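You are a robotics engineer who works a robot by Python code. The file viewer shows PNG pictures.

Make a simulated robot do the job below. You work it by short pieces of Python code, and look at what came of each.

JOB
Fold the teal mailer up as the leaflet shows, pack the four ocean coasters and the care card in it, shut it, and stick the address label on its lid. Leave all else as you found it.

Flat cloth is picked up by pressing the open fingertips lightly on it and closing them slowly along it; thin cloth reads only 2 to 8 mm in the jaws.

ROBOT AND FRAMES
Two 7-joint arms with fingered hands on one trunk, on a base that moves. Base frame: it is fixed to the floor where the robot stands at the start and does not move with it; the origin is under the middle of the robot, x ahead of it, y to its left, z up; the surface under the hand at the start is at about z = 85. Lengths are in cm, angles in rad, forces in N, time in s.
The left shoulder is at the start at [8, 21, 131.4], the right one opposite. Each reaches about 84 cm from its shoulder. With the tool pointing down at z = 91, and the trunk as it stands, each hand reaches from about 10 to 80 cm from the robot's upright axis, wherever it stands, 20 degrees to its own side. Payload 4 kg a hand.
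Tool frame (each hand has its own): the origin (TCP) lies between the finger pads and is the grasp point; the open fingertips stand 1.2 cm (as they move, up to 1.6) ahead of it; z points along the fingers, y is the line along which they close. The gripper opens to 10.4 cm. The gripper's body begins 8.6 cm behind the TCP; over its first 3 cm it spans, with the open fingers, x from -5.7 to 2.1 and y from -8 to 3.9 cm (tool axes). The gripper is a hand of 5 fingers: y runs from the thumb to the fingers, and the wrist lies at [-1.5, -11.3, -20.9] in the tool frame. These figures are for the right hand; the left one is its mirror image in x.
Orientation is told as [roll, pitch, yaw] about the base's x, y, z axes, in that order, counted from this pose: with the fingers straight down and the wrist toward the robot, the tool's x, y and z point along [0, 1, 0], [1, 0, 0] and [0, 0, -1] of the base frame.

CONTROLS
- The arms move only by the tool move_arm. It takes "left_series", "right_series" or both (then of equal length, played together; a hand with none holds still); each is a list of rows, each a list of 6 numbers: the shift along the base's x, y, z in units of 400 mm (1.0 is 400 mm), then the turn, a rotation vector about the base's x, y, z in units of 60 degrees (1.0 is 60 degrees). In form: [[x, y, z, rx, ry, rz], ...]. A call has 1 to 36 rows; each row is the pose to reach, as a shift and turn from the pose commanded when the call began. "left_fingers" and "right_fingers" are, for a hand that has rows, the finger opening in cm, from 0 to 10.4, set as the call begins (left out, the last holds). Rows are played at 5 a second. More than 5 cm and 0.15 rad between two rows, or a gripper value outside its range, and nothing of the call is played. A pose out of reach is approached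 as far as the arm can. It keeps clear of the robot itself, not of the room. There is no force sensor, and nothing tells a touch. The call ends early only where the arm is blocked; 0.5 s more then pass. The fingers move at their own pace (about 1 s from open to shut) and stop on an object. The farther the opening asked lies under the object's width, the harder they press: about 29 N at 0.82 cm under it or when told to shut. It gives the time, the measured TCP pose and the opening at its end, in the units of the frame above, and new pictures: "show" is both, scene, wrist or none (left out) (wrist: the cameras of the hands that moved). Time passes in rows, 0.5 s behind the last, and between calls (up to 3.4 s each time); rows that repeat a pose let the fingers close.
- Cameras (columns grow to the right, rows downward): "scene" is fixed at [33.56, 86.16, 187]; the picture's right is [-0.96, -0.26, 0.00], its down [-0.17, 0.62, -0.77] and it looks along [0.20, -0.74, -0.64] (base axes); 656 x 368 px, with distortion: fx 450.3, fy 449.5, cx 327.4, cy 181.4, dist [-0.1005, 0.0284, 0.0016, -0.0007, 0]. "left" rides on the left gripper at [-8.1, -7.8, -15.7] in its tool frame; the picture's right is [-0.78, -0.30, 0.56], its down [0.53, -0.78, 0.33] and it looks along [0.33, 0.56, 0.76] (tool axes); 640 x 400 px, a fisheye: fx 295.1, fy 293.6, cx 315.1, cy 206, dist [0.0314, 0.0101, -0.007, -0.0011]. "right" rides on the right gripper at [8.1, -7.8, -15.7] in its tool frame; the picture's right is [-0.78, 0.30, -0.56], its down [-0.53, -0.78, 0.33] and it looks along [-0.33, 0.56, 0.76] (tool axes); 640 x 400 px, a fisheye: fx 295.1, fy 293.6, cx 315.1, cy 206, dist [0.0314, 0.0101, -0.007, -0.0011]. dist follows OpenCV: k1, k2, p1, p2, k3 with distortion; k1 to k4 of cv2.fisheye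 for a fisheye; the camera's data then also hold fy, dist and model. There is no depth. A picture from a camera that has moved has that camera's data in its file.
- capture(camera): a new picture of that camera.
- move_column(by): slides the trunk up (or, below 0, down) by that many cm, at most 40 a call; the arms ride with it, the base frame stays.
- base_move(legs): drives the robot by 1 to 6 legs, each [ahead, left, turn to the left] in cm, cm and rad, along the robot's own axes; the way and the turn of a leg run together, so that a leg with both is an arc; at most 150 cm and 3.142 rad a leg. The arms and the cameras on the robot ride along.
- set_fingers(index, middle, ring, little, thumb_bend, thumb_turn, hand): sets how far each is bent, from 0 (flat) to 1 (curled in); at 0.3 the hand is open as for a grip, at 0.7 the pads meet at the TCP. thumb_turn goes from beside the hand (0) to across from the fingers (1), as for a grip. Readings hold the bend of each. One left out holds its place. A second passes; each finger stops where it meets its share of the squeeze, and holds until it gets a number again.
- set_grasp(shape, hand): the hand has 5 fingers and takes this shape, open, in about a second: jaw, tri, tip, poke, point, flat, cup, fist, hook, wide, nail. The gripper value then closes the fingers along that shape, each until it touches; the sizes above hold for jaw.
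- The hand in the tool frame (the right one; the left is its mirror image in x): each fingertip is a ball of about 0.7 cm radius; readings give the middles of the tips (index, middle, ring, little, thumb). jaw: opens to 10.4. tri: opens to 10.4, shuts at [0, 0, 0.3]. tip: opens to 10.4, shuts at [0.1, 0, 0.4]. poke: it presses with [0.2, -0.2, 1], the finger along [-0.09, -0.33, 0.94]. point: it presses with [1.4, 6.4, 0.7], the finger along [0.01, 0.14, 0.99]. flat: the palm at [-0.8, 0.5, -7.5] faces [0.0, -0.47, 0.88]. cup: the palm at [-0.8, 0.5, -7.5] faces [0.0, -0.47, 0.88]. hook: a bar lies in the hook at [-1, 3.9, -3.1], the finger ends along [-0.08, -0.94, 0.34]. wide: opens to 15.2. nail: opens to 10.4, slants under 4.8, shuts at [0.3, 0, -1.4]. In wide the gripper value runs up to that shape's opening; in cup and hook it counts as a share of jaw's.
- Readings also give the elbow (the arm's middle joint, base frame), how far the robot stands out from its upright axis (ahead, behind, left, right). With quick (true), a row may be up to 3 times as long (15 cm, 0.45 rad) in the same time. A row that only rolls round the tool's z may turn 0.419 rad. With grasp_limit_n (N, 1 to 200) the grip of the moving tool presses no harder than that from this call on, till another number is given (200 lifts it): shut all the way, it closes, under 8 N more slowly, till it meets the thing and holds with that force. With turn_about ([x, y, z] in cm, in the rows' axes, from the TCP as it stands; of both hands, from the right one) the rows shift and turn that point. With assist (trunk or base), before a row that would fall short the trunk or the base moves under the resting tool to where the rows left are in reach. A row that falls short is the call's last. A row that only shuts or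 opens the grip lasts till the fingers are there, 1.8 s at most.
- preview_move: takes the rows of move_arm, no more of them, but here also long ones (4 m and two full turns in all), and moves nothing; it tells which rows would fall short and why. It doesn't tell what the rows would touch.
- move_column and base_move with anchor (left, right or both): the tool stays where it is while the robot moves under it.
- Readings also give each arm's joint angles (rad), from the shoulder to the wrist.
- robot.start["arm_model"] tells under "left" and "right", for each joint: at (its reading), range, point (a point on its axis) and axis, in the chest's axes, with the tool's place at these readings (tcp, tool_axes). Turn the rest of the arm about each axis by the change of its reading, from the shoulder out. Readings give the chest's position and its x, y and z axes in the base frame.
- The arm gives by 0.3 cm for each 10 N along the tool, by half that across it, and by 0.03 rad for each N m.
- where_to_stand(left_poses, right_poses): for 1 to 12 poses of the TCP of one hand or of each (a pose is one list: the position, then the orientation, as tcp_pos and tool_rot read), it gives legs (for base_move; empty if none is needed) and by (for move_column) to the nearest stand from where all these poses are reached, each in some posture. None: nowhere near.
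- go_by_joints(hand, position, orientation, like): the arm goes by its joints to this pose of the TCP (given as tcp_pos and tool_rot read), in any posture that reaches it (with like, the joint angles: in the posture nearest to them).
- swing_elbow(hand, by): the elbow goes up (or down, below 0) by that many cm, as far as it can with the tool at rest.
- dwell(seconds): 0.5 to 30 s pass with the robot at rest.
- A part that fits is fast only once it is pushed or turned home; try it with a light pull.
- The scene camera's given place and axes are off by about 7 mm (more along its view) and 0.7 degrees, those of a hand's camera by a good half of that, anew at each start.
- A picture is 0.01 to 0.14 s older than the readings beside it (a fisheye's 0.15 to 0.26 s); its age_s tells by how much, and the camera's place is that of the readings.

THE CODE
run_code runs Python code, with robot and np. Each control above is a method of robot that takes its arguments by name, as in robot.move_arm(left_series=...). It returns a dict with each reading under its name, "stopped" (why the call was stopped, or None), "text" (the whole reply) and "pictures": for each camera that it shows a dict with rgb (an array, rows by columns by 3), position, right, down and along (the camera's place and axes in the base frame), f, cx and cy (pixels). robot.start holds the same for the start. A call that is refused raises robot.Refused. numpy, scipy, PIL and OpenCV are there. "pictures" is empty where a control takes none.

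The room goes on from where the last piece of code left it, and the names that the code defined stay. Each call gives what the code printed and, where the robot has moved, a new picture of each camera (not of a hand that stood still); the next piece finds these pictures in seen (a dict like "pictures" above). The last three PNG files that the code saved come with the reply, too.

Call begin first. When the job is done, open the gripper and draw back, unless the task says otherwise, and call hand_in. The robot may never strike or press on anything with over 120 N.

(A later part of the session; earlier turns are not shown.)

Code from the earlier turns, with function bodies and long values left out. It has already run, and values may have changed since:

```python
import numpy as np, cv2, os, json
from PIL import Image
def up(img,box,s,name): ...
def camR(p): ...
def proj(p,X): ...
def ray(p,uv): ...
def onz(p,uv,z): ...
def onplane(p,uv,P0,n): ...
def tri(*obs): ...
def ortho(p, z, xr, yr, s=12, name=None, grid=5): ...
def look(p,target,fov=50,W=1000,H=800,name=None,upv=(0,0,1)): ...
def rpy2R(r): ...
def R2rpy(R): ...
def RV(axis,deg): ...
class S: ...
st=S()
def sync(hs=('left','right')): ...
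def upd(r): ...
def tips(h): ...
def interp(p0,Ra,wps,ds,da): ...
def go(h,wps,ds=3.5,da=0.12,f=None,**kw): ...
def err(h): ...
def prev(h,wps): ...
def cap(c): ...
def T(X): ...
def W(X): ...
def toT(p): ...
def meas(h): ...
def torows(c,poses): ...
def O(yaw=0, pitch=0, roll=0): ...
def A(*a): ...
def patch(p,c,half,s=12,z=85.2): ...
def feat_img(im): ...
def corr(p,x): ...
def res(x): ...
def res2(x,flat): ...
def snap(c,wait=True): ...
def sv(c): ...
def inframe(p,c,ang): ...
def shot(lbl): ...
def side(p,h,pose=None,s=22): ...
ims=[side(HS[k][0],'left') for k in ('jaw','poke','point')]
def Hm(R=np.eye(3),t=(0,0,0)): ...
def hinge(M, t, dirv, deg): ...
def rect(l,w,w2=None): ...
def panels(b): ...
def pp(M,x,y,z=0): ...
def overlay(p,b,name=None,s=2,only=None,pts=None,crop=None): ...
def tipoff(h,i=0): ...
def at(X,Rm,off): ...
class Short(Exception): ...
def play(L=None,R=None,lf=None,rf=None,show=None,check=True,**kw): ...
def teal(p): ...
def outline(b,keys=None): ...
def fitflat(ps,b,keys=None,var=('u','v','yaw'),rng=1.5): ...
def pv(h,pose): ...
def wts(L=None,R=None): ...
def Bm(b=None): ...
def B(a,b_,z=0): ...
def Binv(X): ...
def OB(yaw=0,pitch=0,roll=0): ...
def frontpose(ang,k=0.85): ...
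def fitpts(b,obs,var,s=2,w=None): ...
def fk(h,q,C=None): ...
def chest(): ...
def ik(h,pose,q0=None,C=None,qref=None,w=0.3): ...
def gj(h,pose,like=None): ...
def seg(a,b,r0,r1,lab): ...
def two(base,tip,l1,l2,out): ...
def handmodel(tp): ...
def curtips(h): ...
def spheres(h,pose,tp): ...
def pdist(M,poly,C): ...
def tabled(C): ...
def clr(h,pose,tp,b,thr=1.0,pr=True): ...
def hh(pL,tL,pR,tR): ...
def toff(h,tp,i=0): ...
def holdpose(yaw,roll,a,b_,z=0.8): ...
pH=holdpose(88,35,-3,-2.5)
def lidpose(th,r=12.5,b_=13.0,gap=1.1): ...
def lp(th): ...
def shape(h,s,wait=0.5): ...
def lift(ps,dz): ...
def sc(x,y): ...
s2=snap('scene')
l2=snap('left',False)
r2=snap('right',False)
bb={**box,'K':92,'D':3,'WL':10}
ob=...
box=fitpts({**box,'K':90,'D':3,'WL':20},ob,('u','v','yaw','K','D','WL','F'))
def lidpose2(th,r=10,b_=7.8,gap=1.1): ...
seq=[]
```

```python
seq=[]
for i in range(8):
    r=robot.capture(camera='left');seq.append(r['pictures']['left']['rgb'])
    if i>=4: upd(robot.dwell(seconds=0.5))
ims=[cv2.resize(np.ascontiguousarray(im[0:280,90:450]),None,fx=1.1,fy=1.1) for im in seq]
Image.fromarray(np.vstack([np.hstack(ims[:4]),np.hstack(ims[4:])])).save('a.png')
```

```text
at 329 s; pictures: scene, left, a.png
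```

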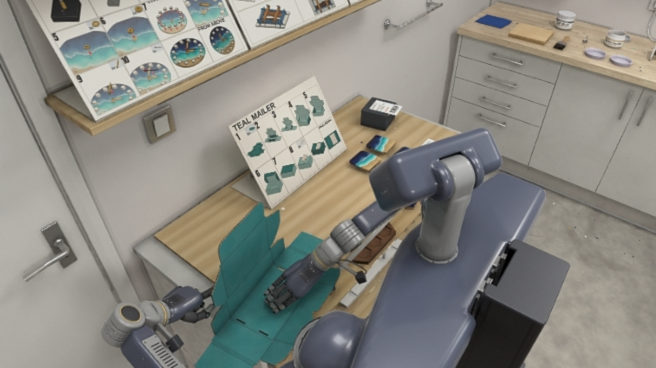

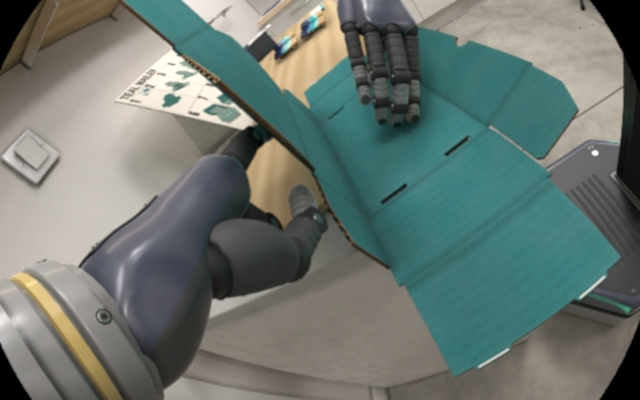

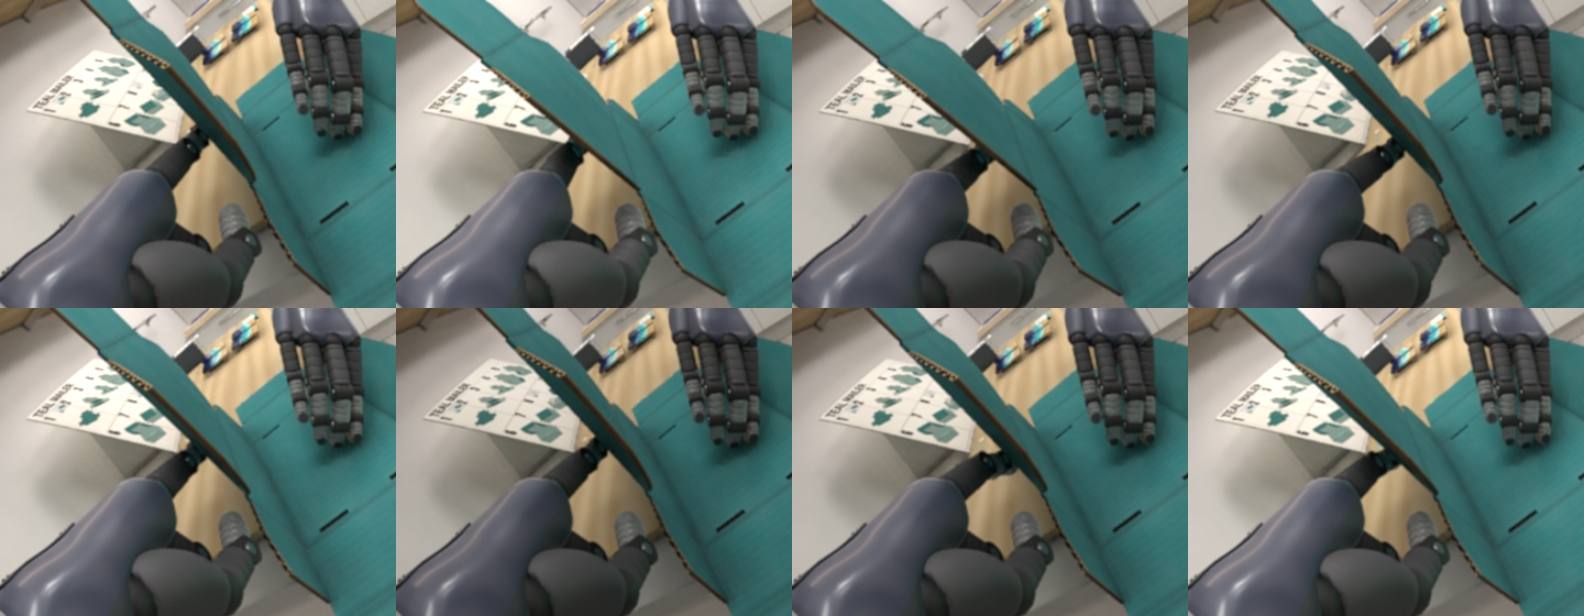

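```python
for i in range(6):
    upd(robot.dwell(seconds=0.5));print(st.r['left_fingertips'][0],st.r['left_bend'][0],st.r['right_fingertips'][0])
play(L=[lidpose2(t,r=10.5,b_=8.2,gap=1.2) for t in (90,85,80,75,70,65,60)])
p_,R_=st.cmd['left'];go('left',(p_+Bm()[:3,1]*10+A(-1,0,2),R_))
for i in range(4):
    upd(robot.dwell(seconds=0.5));print(st.r['left_fingertips'][0],st.r['left_bend'][0])
s2=snap('scene');l2=snap('left',False)
bb={**box,'K':60,'D':0,'WL':5}
Image.fromarray(np.vstack([overlay(s2,bb,s=4,pts=tips('left')[:1],crop=(110,168,430,368)),overlay(l2,bb)])).save('a.png')
```

```text
[-2.16, 9.81, -2.71] 0.0 [0.59, 6.1, 0.24]
[-0.7, 10.08, -3.1] 0.0 [0.59, 6.1, 0.24]
[-1.24, 9.64, -2.43] 0.0 [0.59, 6.1, 0.24]
[-1.61, 9.89, -2.8] 0.0 [0.59, 6.1, 0.24]
[-0.26, 9.82, -2.68] 0.0 [0.59, 6.1, 0.24]
[-2.08, 9.7, -2.58] 0.0 [0.59, 6.1, 0.24]
[-1.13, 9.61, -2.47] 0.0
[-1.13, 9.61, -2.47] 0.0
[-1.13, 9.61, -2.47] 0.0
[-1.13, 9.61, -2.47] 0.0
at 344 s; pictures: scene, left, a.png
```

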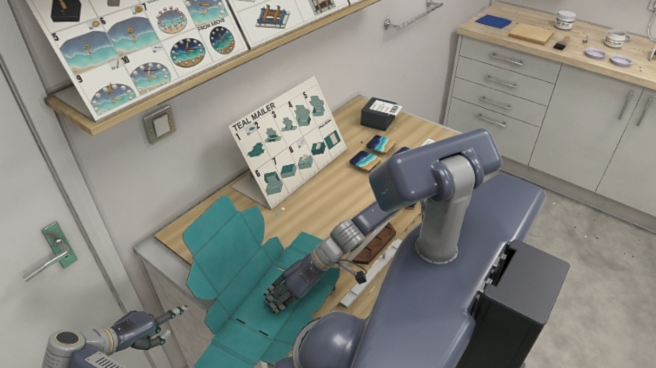

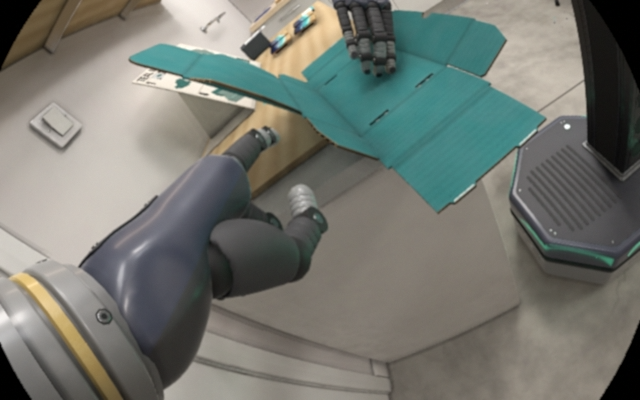

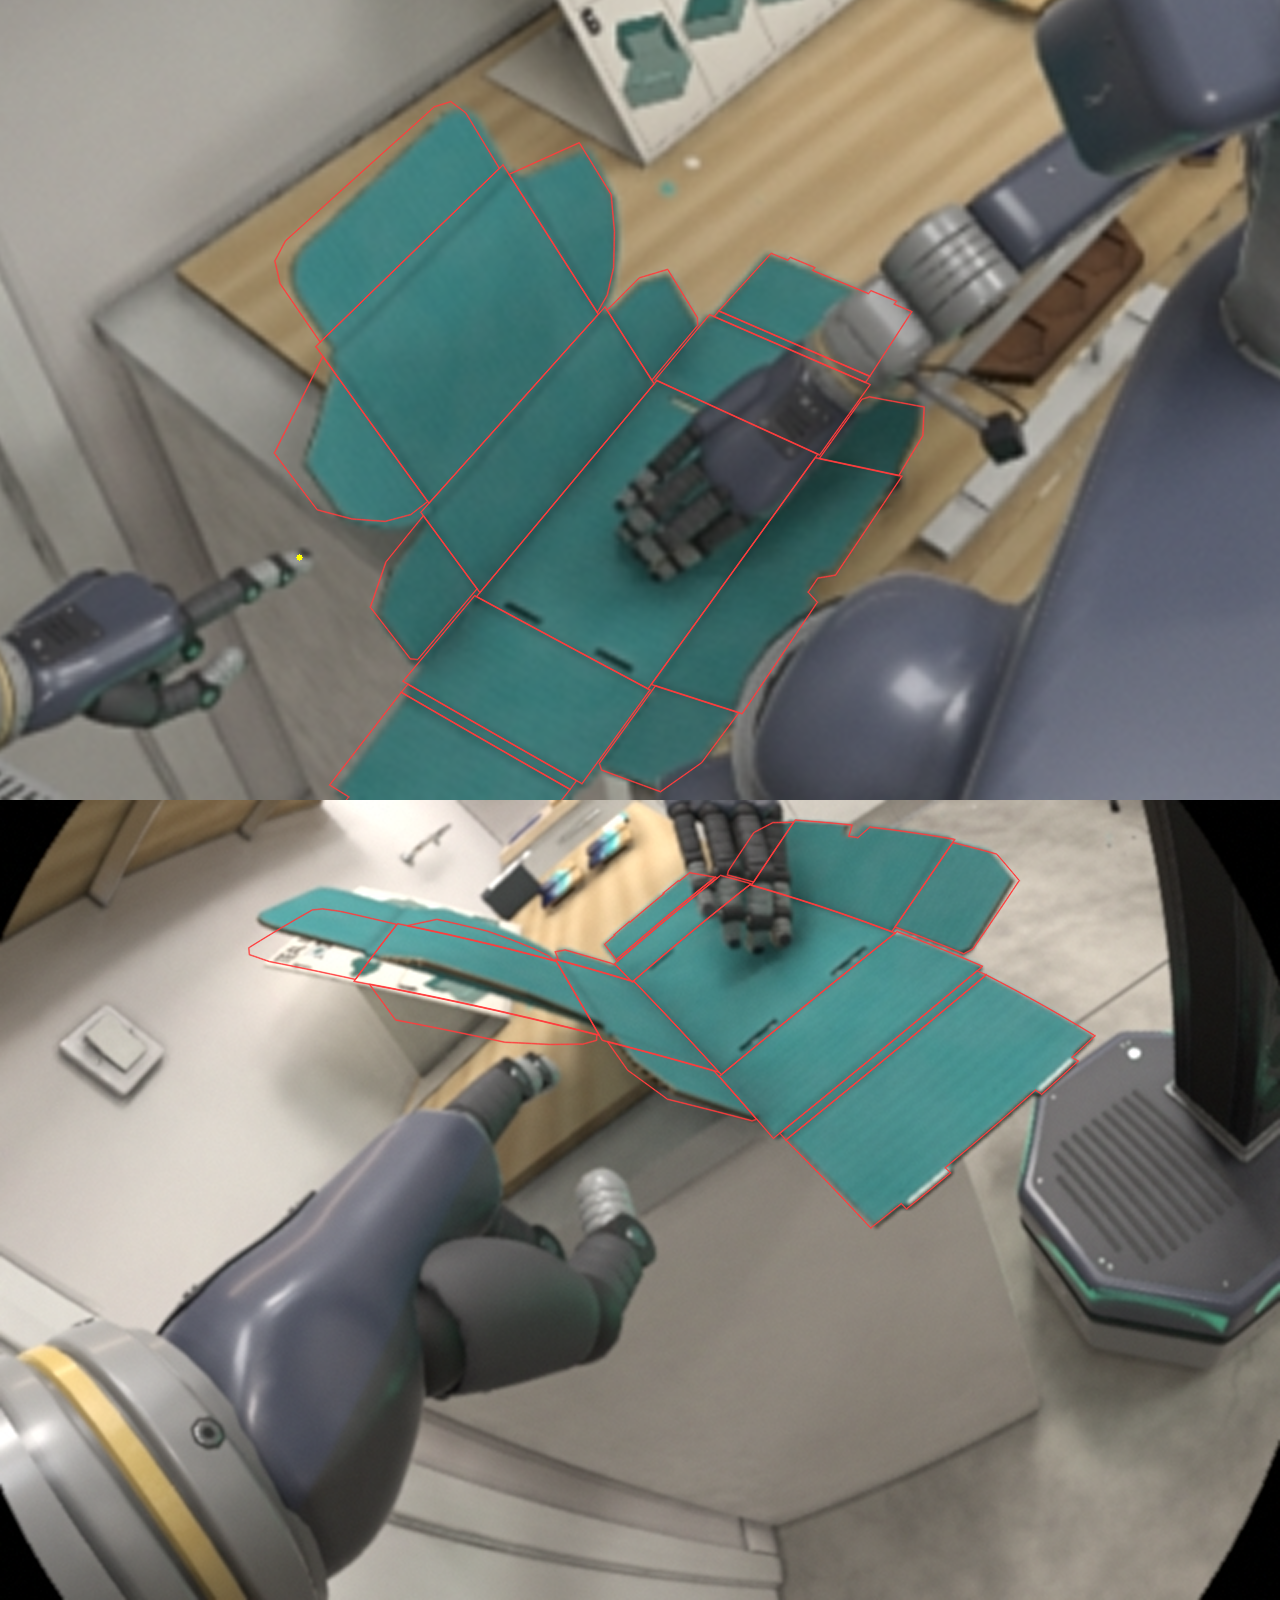

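```python
ob=[(l2,'base',(3.55,9.75),(758,235)),(l2,'base',(-3.55,9.75),(848,161)),(l2,'base',(3.55,-9.75),(662,160)),
    (l2,'K',(7.2,-10.05),(560,152)),(l2,'U',(5.9,8.3),(260,115)),(s2,'D',(13.1,9.25),sc(331,350)),(s2,'D',(13.1,-9.25),sc(508,170)),(s2,'WL',(6.35,-5.7),sc(335,513)),(s2,'WL',(6.35,-10.3),sc(305,462)),
    (s2,'K',(7.2,10.05),sc(432,512)),(l2,'F',(7.15,-10.05),(955,39)),(l2,'L2',(7,-6.15),(874,425)),(l2,'L2',(7,6.15),(1093,237))]
box=fitpts({**box,'K':64,'D':0,'WL':15},ob,('u','v','yaw','K','D','WL','F'))
shape('left','point')
def backpose(th,r=6.0,b_=8.0,gap=0.95):
    t=np.radians(th);o=OB(-104,np.interp(th,[60,115],[52,42]))
    return at(B(6.7+r*np.cos(t)+gap*np.sin(t),b_,r*np.sin(t)-gap*np.cos(t)-.1),o,toff('left','point'))
for th in (50,64,80,100,117):
    ps=backpose(th);bb={**box,'K':max(th,64)};print(th,clr('left',ps,'point',bb,.8),pv('left',ps)[:250],{k:v for k,v in clr('right',st.cmd['right'],'jaw',bb,1.5).items() if k[:4] not in('base','tabl')})
```

```text
{'u': 53.37, 'v': 43.89, 'yaw': 9.02, 'K': 66.54, 'D': -2.73, 'WL': 13.18, 'F': 17.99} [0.3 0.9 0.4 1.5 2.3 0.5 2.8 1.1 2.2 1.  0.4 0.7 2.3]
50 {} every row is in reach {'R:thumb_tip': 0.6}
64 {'K:index_tip': -0.2, 'K:index': -0.2, 'KL:index_tip': 0.4, 'KL:index': 0.0, 'D:index_tip': -0.1, 'D:index': -0.2, 'WL:index_tip': -0.0, 'WL:index': -0.1} every row is in reach {'R:thumb_tip': 0.6}
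80 {'K:index_tip': 0.0, 'K:index': 0.1, 'KL:thumb_tip': 0.8, 'KL:index_tip': 0.6, 'KL:index': 0.4, 'D:index_tip': 0.1, 'D:index': 0.1, 'WL:index_tip': 0.2, 'WL:index': 0.2} every row is in reach {'R:thumb_tip': 0.6}
100 {'K:index_tip': -0.0, 'K:index': 0.4, 'KL:thumb_tip': 0.6, 'KL:thumb': 0.5, 'D:index_tip': 0.4, 'D:index': 0.4, 'WL:index_tip': 0.5, 'WL:index': 0.5} every row is in reach {'R:thumb_tip': 0.6}
117 {'K:index_tip': -0.0, 'K:index': 0.7, 'KL:thumb_tip': 0.1, 'KL:thumb': 0.0, 'D:index_tip': 0.6, 'D:index': 0.7} every row is in reach {'R:thumb_tip': 0.6}
at 349 s; pictures: scene, left
```

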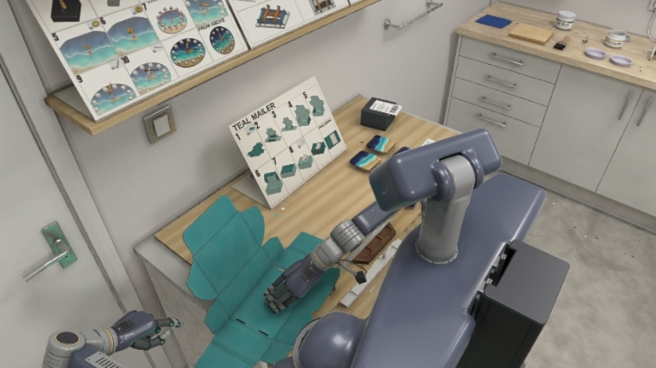

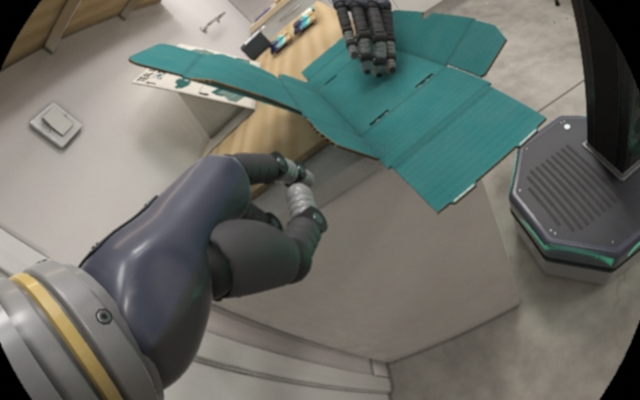

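```python
ps=backpose(48);bl=Bm()[:3,1]
go('left',[(ps[0]+bl*12+A(0,0,4),ps[1]),(ps[0]+bl*5+A(0,0,0.5),ps[1]),ps],ds=2)
play(L=[backpose(t) for t in np.arange(54,118,4.5)]);print(err('left'),err('right'),st.r['left_fingertips'][0])
lh=snap('left');sh_=snap('scene',False)
play(L=[backpose(t) for t in np.arange(110,69,-8)])
p_,R_=st.cmd['left'];go('left',(p_+bl*11+A(-1,0,5),R_))
s2=snap('scene');l2=snap('left',False)
bb={**box,'K':90}
Image.fromarray(np.vstack([overlay(s2,bb,s=4,pts=tips('left')[:1],crop=(110,168,430,368)),overlay(l2,bb)])).save('a.png')
overlay(lh,{**box,'K':117},'b.png')
```

```text
Traceback (most recent call last):
  File "code61", line 3, in <module>
    go('left',[(ps[0]+bl*12+A(0,0,4),ps[1]),(ps[0]+bl*5+A(0,0,0.5),ps[1]),ps],ds=2)
    ~~^^^^^^^^^^^^^^^^^^^^^^^^^^^^^^^^^^^^^^^^^^^^^^^^^^^^^^^^^^^^^^^^^^^^^^^^^^^^^
  File "code4", line 52, in go
    r=play(L=s,lf=f,**kw) if h=='left' else play(R=s,rf=f,**kw)
      ~~~~^^^^^^^^^^^^^^^
  File "code23", line 13, in play
    if 'fall short' in t: raise Short(t)
                          ^^^^^^^^^^^^^^
Short: left hand would fall short: row 6, 7, 8, 9, 10, 11, 12, 13 (row 6: joint 6 at its end (1 is at the shoulder); short by 1.0 cm and 0.14 rad; the last pose is in reach with the trunk moved by -15.0 cm; with assist the robot looks for a place from which the rows are in reach)
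left fingertips at the last pose, as now bent (base frame): [[79.3, 24.9, 90.0], [85.4, 31.6, 88.0], [87.1, 31.5, 88.1], [88.3, 31.2, 88.4], [80.8, 28.7, 89.2]]
at 351 s; pictures: scene
```

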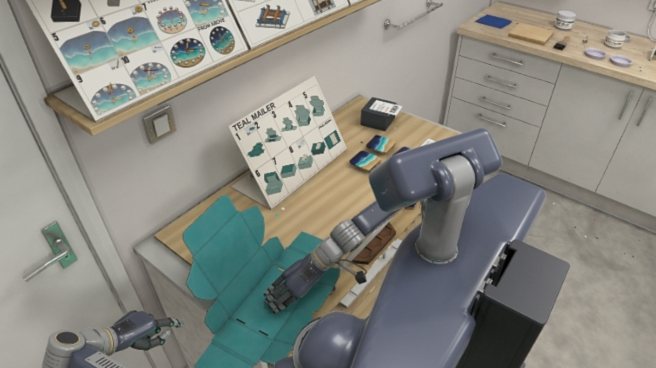

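```python
def okp(h,poses):
    if len(poses)>36: poses=[poses[int(i)] for i in np.linspace(0,len(poses)-1,36)]
    t=robot.preview_move(**{h+'_series':torows(st.cmd[h],poses)})['text'].split('\n')[0];return t[:200]
def backpose(th,r=6.0,b_=8.0,gap=0.95,pit=(40,36),yaw=-102):
    t=np.radians(th);o=OB(yaw,np.interp(th,[60,115],pit))
    return at(B(6.7+r*np.cos(t)+gap*np.sin(t),b_,r*np.sin(t)-gap*np.cos(t)-.1),o,toff('left','point'))
for pit in ((45,40),(38,35),(30,30)):
    ps=backpose(45,pit=pit)
    path=interp(*st.cmd['left'],[(ps[0]+bl*9+A(1,0,3),ps[1]),(ps[0]+bl*3,ps[1]),ps],3,.12)+[backpose(t,pit=pit) for t in np.arange(54,118,4.5)]
    print(pit,okp('left',path));print([clr('left',p_,'point',box,.3) for p_ in path[:-14:2]])
    print([clr('left',backpose(t,pit=pit),'point',{**box,'K':t},.2) for t in (66,90,117)])
```

```text
(45, 40) every row is in reach
[{}, {}, {}, {}, {}, {}]
[{'K:index_tip': -0.2, 'K:index': -0.3, 'KL:index': 0.1, 'D:index_tip': -0.2, 'D:index': -0.3, 'WL:index_tip': -0.1, 'WL:index': -0.3}, {'K:index_tip': -0.0, 'K:index': 0.2, 'D:index': 0.2}, {'K:index_tip': -0.0, 'KL:thumb_tip': -0.0, 'KL:thumb': -0.1}]
(38, 35) every row is in reach
[{}, {}, {}, {}, {}]
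[{'K:index_tip': -0.3, 'K:index': -0.3, 'D:index_tip': -0.3, 'D:index': -0.4, 'WL:index_tip': -0.0, 'WL:index': -0.4}, {'K:index_tip': -0.0, 'K:index': 0.1, 'D:index_tip': 0.2, 'D:index': 0.1}, {'K:index_tip': -0.0, 'KL:thumb': 0.2}]
(30, 30) every row is in reach
[{}, {}, {}, {}, {}]
[{'K:index_tip': -0.4, 'K:index': -0.4, 'D:index_tip': -0.4, 'D:index': -0.6, 'WL:index_tip': 0.0, 'WL:palm': 0.1, 'WL:index': -0.7}, {'K:index_tip': -0.0, 'K:index': 0.1, 'D:index_tip': 0.1, 'D:index': 0.1}, {'K:index_tip': -0.0}]
at 354 s; pictures: scene
```

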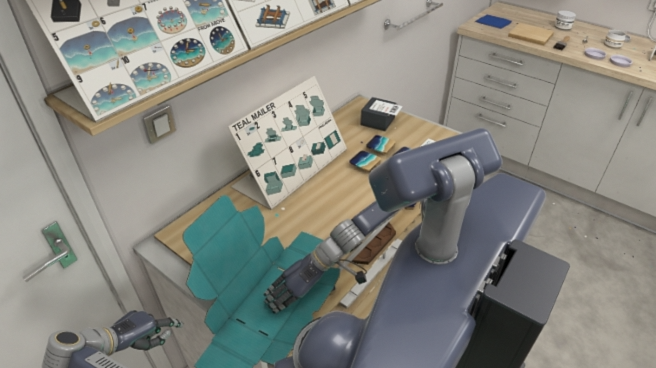

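```python
pit=(40,33)
ps=backpose(45,pit=pit)
go('left',[(ps[0]+bl*9+A(1,0,3),ps[1]),(ps[0]+bl*3,ps[1]),ps],ds=2)
play(L=[backpose(t,pit=pit) for t in np.arange(54,118,4.5)]);print(err('left'),err('right'),st.r['left_fingertips'][0])
lh=snap('left');sh_=snap('scene',False)
play(L=[backpose(t,pit=pit) for t in np.arange(110,69,-8)])
p_,R_=st.cmd['left'];go('left',(p_+bl*10+A(0,0,5),R_))
s2=snap('scene');l2=snap('left',False)
bb={**box,'K':90}
Image.fromarray(np.vstack([overlay(s2,bb,s=4,pts=tips('left')[:1],crop=(110,168,430,368)),overlay(l2,bb)])).save('a.png')
overlay(lh,{**box,'K':117},'b.png')
```

```text
(array([ 0.17, -0.19,  0.09]), array([-0.58, -0.07,  0.35])) (array([-0.09,  0.04,  0.37]), array([ 0.26, -0.08,  0.51])) [-1.27, 6.28, -0.01]
at 369 s; pictures: scene, left, a.png, b.png
```

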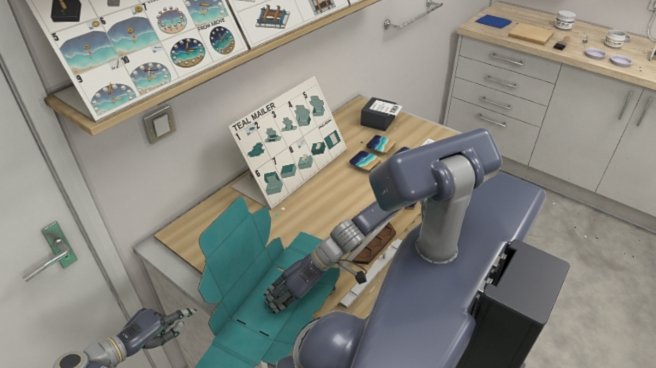

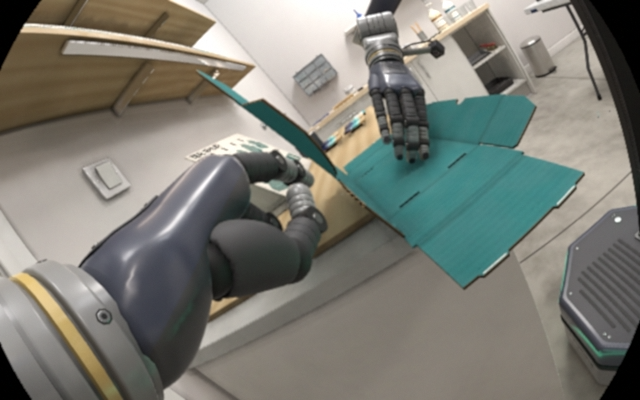

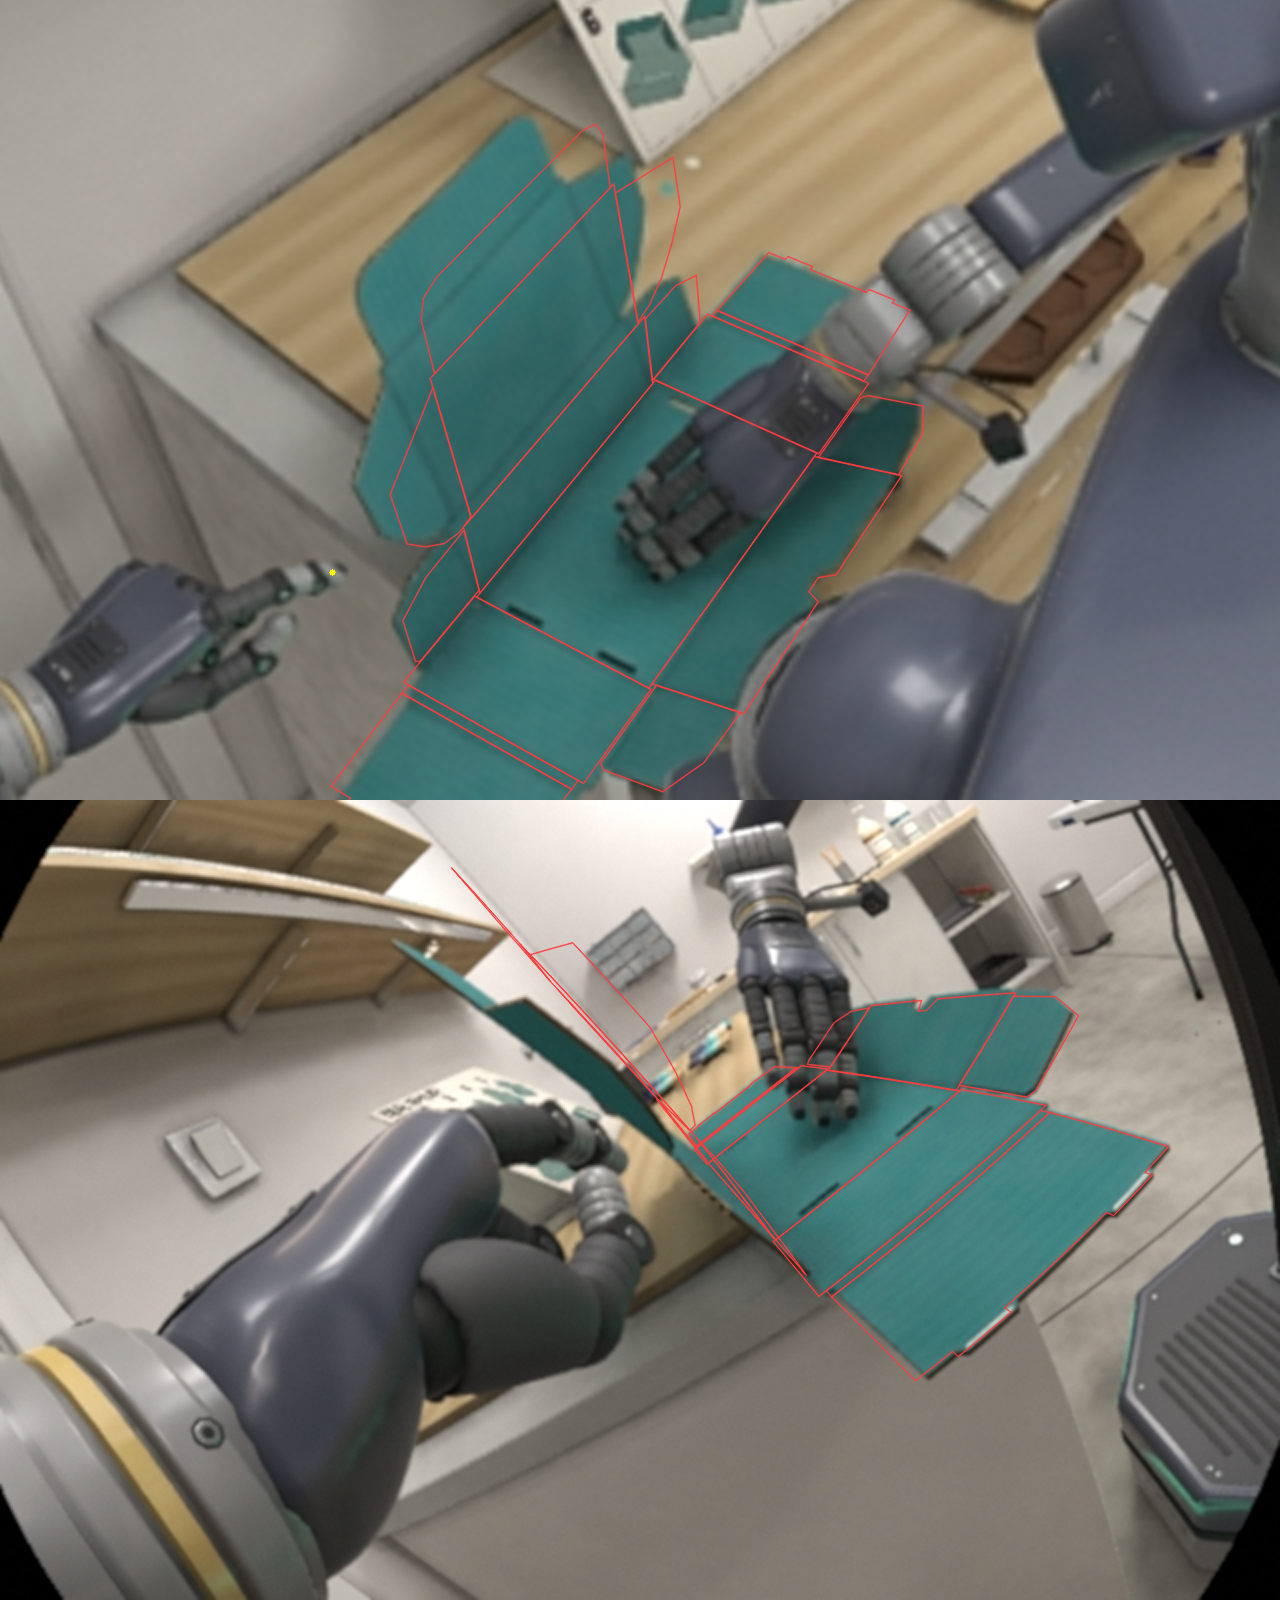

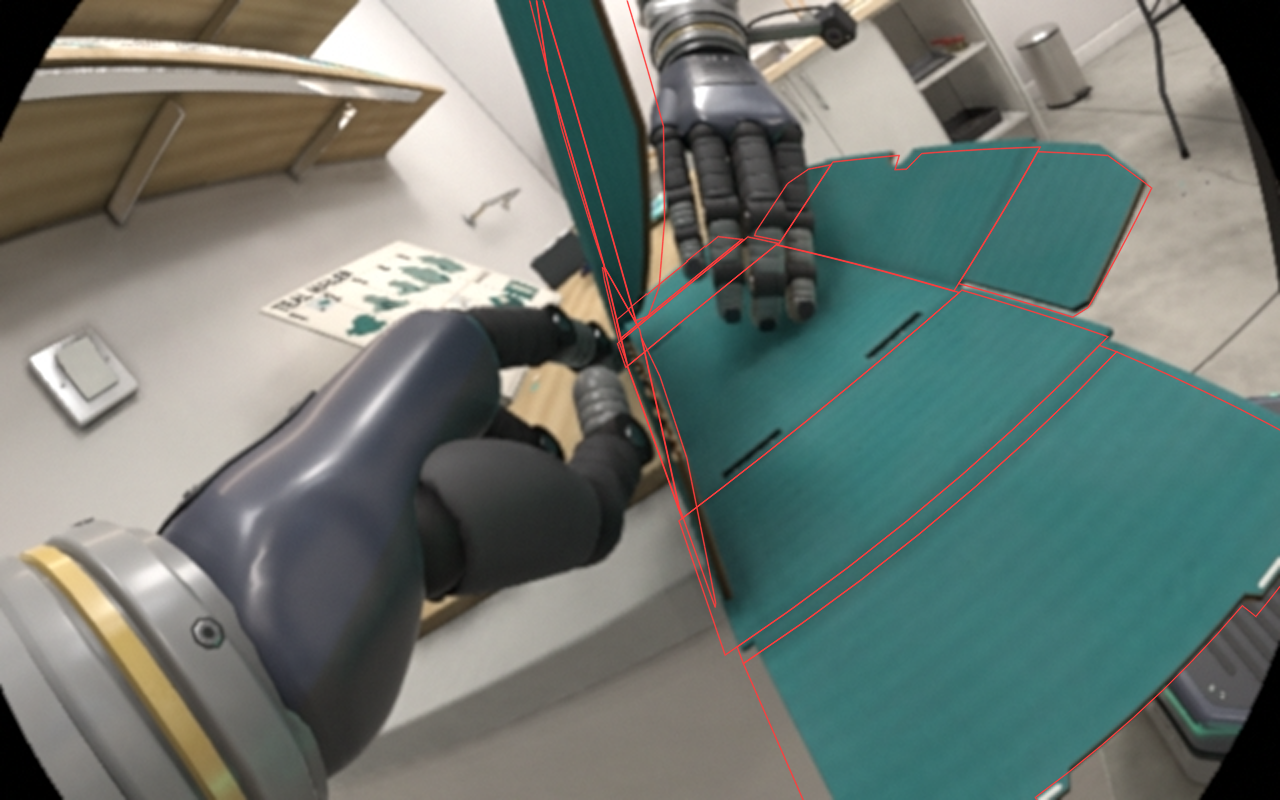

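```python
ob=[(l2,'base',(3.55,9.75),(820,399)),(l2,'base',(-3.55,9.75),(914,321)),(l2,'U',(5.9,8.3),(395,142)),(s2,'D',(13.1,9.25),sc(381,362)),(s2,'D',(13.1,-9.25),sc(556,175)),(s2,'WL',(6.35,-10.3),sc(356,485)),
    (s2,'K',(7.2,10.05),sc(447,520)),(s2,'K',(7.2,-10.05),sc(624,318)),(l2,'F',(7.15,-10.05),(1013,190)),(l2,'L2',(7,-6.15),(926,578)),(l2,'L2',(7,6.15),(1168,346)),(l2,'KL',(6.35,-0.8),(806,474)),(l2,'WL',(6.35,-10.3),(526,198))]
box=fitpts({**box,'K':80},ob,('u','v','yaw','K','D','WL','F'))
def nob(d): return {k:v for k,v in d.items() if not (k[:4] in('base','tabl') and 'tip' in k)}
for roll in (45,52):
    pH2=holdpose(88,roll,-3,-2.5);print(roll,nob(clr('right',pH2,'jaw',{**box,'K':133,'D':3},1.5)),pv('right',pH2))
for t in (90,117,132):
    ps=backpose(t,pit=(40,30),yaw=-100);print(clr('left',ps,'point',{**box,'K':t},.3),pv('left',ps))
```

```text
{'u': 53.38, 'v': 43.98, 'yaw': 9.72, 'K': 78.85, 'D': -2.59, 'WL': 18.9, 'F': 19.39} [0.7 0.5 4.8 0.7 1.8 2.5 0.7 1.8 0.2 0.9 3.2 1.4 7.4]
45 {'base:index': 0.9, 'base:thumb': 1.1, 'R:thumb_tip': 1.3, 'D:little': 0.4, 'D:palm': 0.3, 'D:little_tip': 0.8, 'WR:palm': 1.4, 'U:palm': 1.3, 'U:wrist': 1.5, 'table:index': 1.1, 'table:thumb': 1.3} every row is in reach
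52 {'base:index': 0.8, 'base:thumb': 0.9, 'R:thumb_tip': 1.3, 'D:little': 1.3, 'D:palm': 1.4, 'D:little_tip': 1.2, 'table:index': 1.0, 'table:thumb': 1.1} every row is in reach
{'K:index_tip': -0.0, 'K:index': 0.1, 'D:index_tip': 0.1, 'D:index': 0.1, 'WL:index': 0.2} every row is in reach
{'K:index_tip': -0.0, 'KL:thumb_tip': 0.3, 'KL:thumb': 0.2} every row is in reach
{'K:index_tip': -0.1, 'KL:thumb_tip': 0.0, 'KL:thumb': -0.0} every row is in reach
at 373 s; pictures: scene
```

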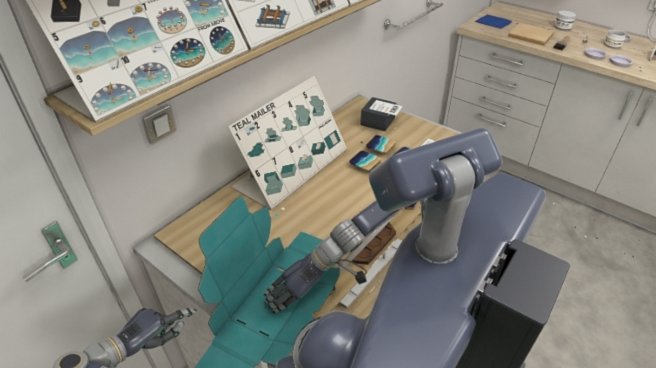

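```python
go('right',lift(st.cmd['right'],1.5),ds=.6)
pH=holdpose(88,52,-3,-2.5)
go('right',lift(pH,1.2));go('right',lift(pH,-0.65),ds=.5);print(err('right'),[Binv(t) for t in tips('right')[[0,4]]],st.r['right_fingertips'])
kw=dict(pit=(40,28),yaw=-102)
ps=backpose(60,**kw)
go('left',[(ps[0]+bl*7+A(0,0,2),ps[1]),(ps[0]+bl*3,ps[1]),ps],ds=2)
play(L=[backpose(t,**kw) for t in np.arange(68,132,4.5)]);print(err('left'),err('right'),st.r['left_fingertips'][0])
upd(robot.dwell(seconds=2))
lh=snap('left');sh_=snap('scene',False)
play(L=[backpose(t,**kw) for t in np.arange(124,72,-8)])
p_,R_=st.cmd['left'];go('left',(p_+bl*10+A(0,0,5),R_))
s2=snap('scene');l2=snap('left',False)
bb={**box,'K':90}
Image.fromarray(np.vstack([overlay(s2,bb,s=4,pts=tips('left')[:1],crop=(110,168,430,368)),overlay(l2,bb)])).save('a.png')
overlay(lh,{**box,'K':130,'D':0},'b.png',s=1)
```

```text
(array([0.01, 0.01, 0.36]), array([ 0.39, -0.29,  0.34])) [array([-3.  ,  3.42,  0.73]), array([-2.82, -8.51,  0.86])] [[0.37, 5.91, 0.23], [-1.08, 5.87, 0.4], [-2.82, 6.04, 0.01], [-4.32, 5.65, -1.86], [-0.38, -6.0, 0.11]]
(array([ 0.11, -0.14,  0.15]), array([-0.36, -0.04,  0.53])) (array([-0.07,  0.08,  0.5 ]), array([ 1.08, -0.24,  0.68])) [-1.45, 6.3, -0.14]
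at 395 s; pictures: scene, right, left, a.png, b.png
```

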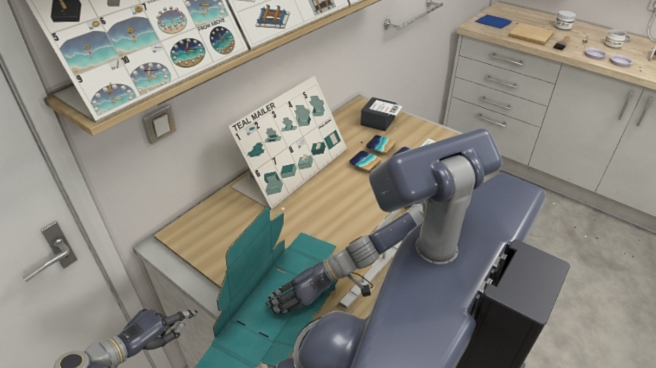

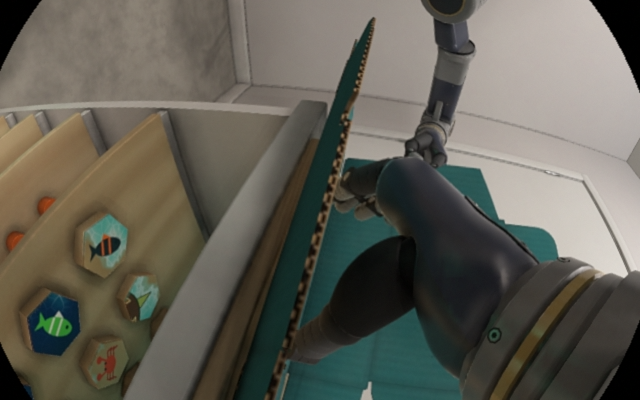

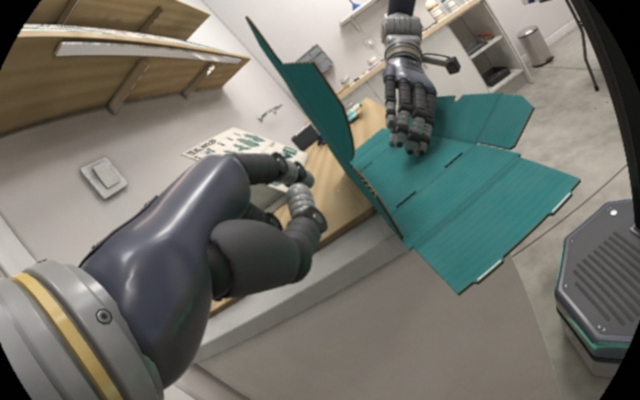

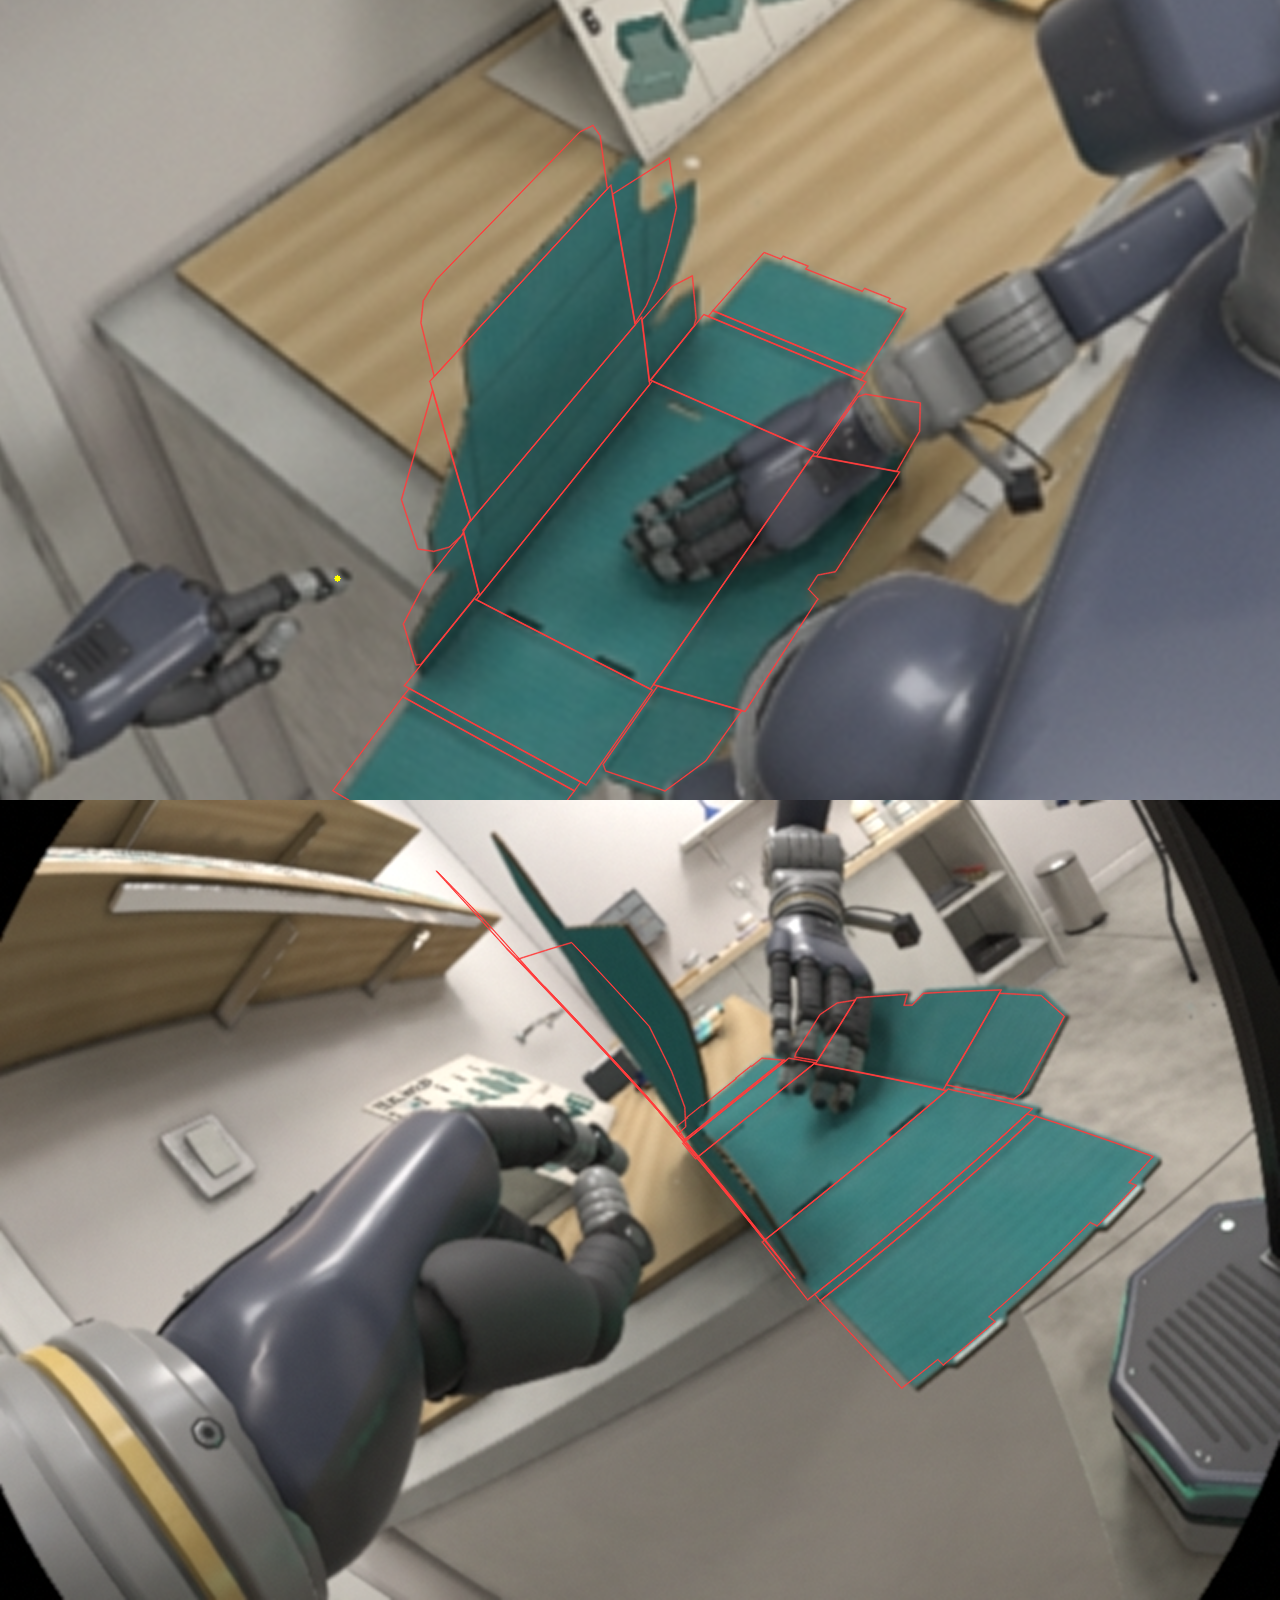

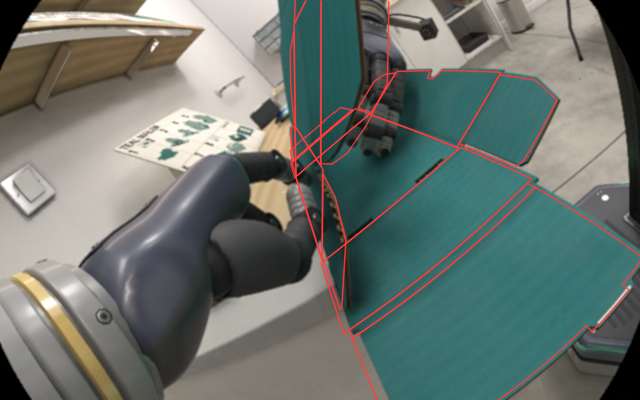

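```python
ob=[(l2,'base',(3.55,9.75),(812,399)),(l2,'base',(-3.55,9.75),(907,320)),(l2,'U',(5.9,8.3),(494,34)),(s2,'D',(13.1,-9.25),sc(641,212)),(l2,'D',(13.1,9.25),(560,122)),
    (l2,'F',(7.15,-10.05),(1003,188)),(l2,'L2',(7,-6.15),(917,586)),(l2,'L2',(7,6.15),(1160,359)),(l2,'KL',(6.35,-0.8),(804,476)),(l2,'WL',(6.35,-10.3),(629,127)),(l2,'K',(7.2,10.05),(694,334))]
box=fitpts({**box,'K':97},ob,('u','v','yaw','K','D','WL','F'))
def backin(th,r=6.2,b_=7.8,gap=-0.95):
    t=np.radians(th);o=OB(-62,25)
    return at(B(6.7+r*np.cos(t)+gap*np.sin(t),b_,r*np.sin(t)-gap*np.cos(t)-.1),o,toff('left','point'))
for t in (110,97,80,62):
    ps=backin(t);print(clr('left',ps,'point',{**box,'K':min(t,box['K'])},.6),pv('left',ps),hh(ps,'point',st.cmd['right'],'jaw'))
ps=backin(112);ps1=(ps[0]+bl*7+A(-3,0,2),ps[1]);ps0=(ps[0]+bl*14+A(-3,0,5),ps[1])
path=interp(*st.cmd['left'],[ps0,ps1,ps],2,.12);print(okp('left',path),[clr('left',p_,'point',box,.8) for p_ in path])
```

```text
{'u': 53.23, 'v': 44.26, 'yaw': 10.38, 'K': 92.22, 'D': 5.27, 'WL': 20.3, 'F': 19.78} [1.  0.7 5.1 2.4 7.1 0.8 0.6 4.4 2.6 8.1 1.4]
{'WL:middle': 0.2, 'WL:ring': 0.3, 'WL:palm': 0.1} every row is in reach (5.7, 'index_tip', 'ring_tip')
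{'KL:ring': 0.5, 'WL:middle': -1.0, 'WL:palm': -1.2} every row is in reach (6.8, 'index_tip', 'ring_tip')
{'K:index_tip': 0.2, 'K:index': 0.6, 'KL:ring': 0.4, 'D:index_tip': 0.5, 'D:index': 0.5, 'WL:middle': -0.6, 'WL:ring': 0.4, 'WL:palm': -0.7} every row is in reach (8.3, 'index_tip', 'ring_tip')
{'K:index_tip': 0.2, 'KL:ring': 0.6, 'WL:palm': 0.0, 'WL:ring': 0.2} every row is in reach (9.8, 'index_tip', 'ring_tip')
every row is in reach [{}, {}, {}, {}, {}, {}, {}, {}, {}, {}, {}, {}, {}, {}, {}, {'WL:middle': 0.5, 'WL:ring': 0.3, 'WL:palm': 0.1}]
at 399 s; pictures: scene
```

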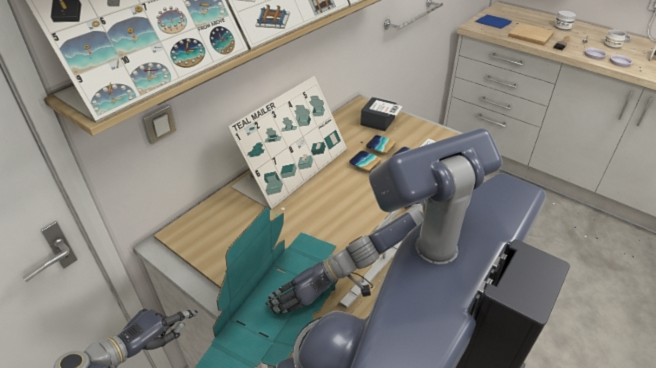

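```python
box.update(K=93,D=4)
def backin(th,r=6.4,b_=7.0,gap=-0.95):
    t=np.radians(th);o=OB(-42,22)
    return at(B(6.7+r*np.cos(t)+gap*np.sin(t),b_,r*np.sin(t)-gap*np.cos(t)-.1),o,toff('left','point'))
for t in (105,93,80,62):
    ps=backin(t);print(clr('left',ps,'point',{**box,'K':min(t,box['K'])},.6),pv('left',ps),hh(ps,'point',st.cmd['right'],'jaw'))
ps=backin(105);ba=Bm()[:3,0];ps1=(ps[0]+bl*6-ba*4+A(0,0,2),ps[1]);ps0=(ps[0]+bl*14-ba*4+A(0,0,5),ps[1])
path=interp(*st.cmd['left'],[ps0,ps1,ps],2,.12);t=okp('left',path);cl=[clr('left',p_,'point',box,.5) for p_ in path];print(t,cl)
if t.startswith('every') and not any(cl):
    play(L=path+[backin(t) for t in np.arange(100,59,-5)]);lh=snap('left')
    play(L=[backin(t) for t in (70,80,90,100,105)]+interp(*ps,[ps1,ps0],2.5,.12))
    go('left',at(B(8,24,7),OB(-95,30),toff('left','point')))
    l2=snap('left');s2=snap('scene',False)
    bb={**box,'K':90,'D':0}
    Image.fromarray(np.vstack([overlay(s2,bb,s=4,crop=(110,168,430,368)),overlay(l2,bb)])).save('a.png')
```

```text
{'WL:little': 0.6, 'WL:palm': 0.3, 'WL:ring': 0.5} every row is in reach (5.6, 'index_tip', 'ring_tip')
{'K:index_tip': 0.2, 'K:index': 0.5, 'D:index_tip': 0.3, 'D:index': 0.3, 'WL:little': 0.2, 'WL:palm': -0.9, 'WL:ring': -0.8} every row is in reach (6.6, 'thumb_tip', 'little_tip')
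{'K:index_tip': 0.2, 'D:index_tip': 0.5, 'WL:palm': 0.3, 'WL:ring': 0.5} every row is in reach (7.4, 'thumb_tip', 'little_tip')
{'K:index_tip': 0.2, 'D:index_tip': 0.5} every row is in reach (8.3, 'thumb', 'ring_tip')
every row is in reach [{}, {}, {}, {}, {}, {}, {}, {}, {}, {}, {}, {}, {}, {}, {}, {}, {}, {}, {'WL:palm': 0.3, 'WL:ring': 0.5}]
at 402 s; pictures: scene
```

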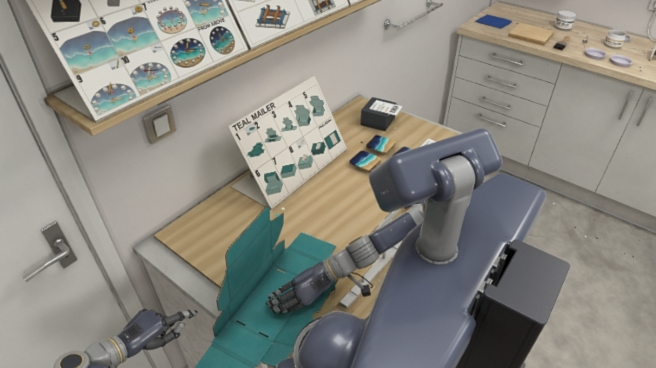

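```python
def backin(th,r=6.4,b_=7.0,gap=-0.95):
    t=np.radians(th);o=OB(-28,28)
    return at(B(6.7+r*np.cos(t)+gap*np.sin(t),b_,r*np.sin(t)-gap*np.cos(t)-.1),o,toff('left','point'))
for t in (105,93,80,62):
    ps=backin(t);print(clr('left',ps,'point',{**box,'K':min(t,box['K'])},.6),pv('left',ps),hh(ps,'point',st.cmd['right'],'jaw'))
ps=backin(105);ps1=(ps[0]+bl*5-ba*4+A(0,0,2),ps[1]);ps0=(ps[0]+bl*14-ba*4+A(0,0,5),ps[1])
path=interp(*st.cmd['left'],[ps0,ps1,ps],2,.12);t=okp('left',path);cl=[clr('left',p_,'point',box,.3) for p_ in path];print(t,cl,min(hh(p_,'point',st.cmd['right'],'jaw')[0] for p_ in path))
if t.startswith('every') and not any(cl) and min(hh(p_,'point',st.cmd['right'],'jaw')[0] for p_ in path)>2:
    play(L=path+[backin(t) for t in np.arange(100,59,-5)]);lh=snap('left')
    play(L=[backin(t) for t in (70,80,90,100,105)]+interp(*ps,[ps1,ps0],2.5,.12))
    go('left',at(B(10,24,8),OB(-90,25),toff('left','point')))
    l2=snap('left');s2=snap('scene',False)
    bb={**box,'K':90,'D':0}
    Image.fromarray(np.vstack([overlay(s2,bb,s=4,crop=(110,168,430,368)),overlay(l2,bb)])).save('a.png')
```

```text
{} every row is in reach (4.9, 'thumb_tip', 'little_tip')
{'K:index_tip': 0.2, 'D:index_tip': 0.4, 'D:index': 0.5} every row is in reach (5.4, 'thumb', 'little_tip')
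{'K:index_tip': 0.2, 'D:index_tip': 0.5} every row is in reach (6.0, 'thumb', 'little_tip')
{'K:index_tip': 0.2, 'D:index_tip': 0.5} every row is in reach (6.9, 'thumb', 'ring_tip')
every row is in reach [{}, {}, {}, {}, {}, {}, {}, {}, {}, {}, {}, {}, {}, {}, {}, {}, {}, {}, {}, {}] 4.9
at 421 s; pictures: scene, left, a.png
```

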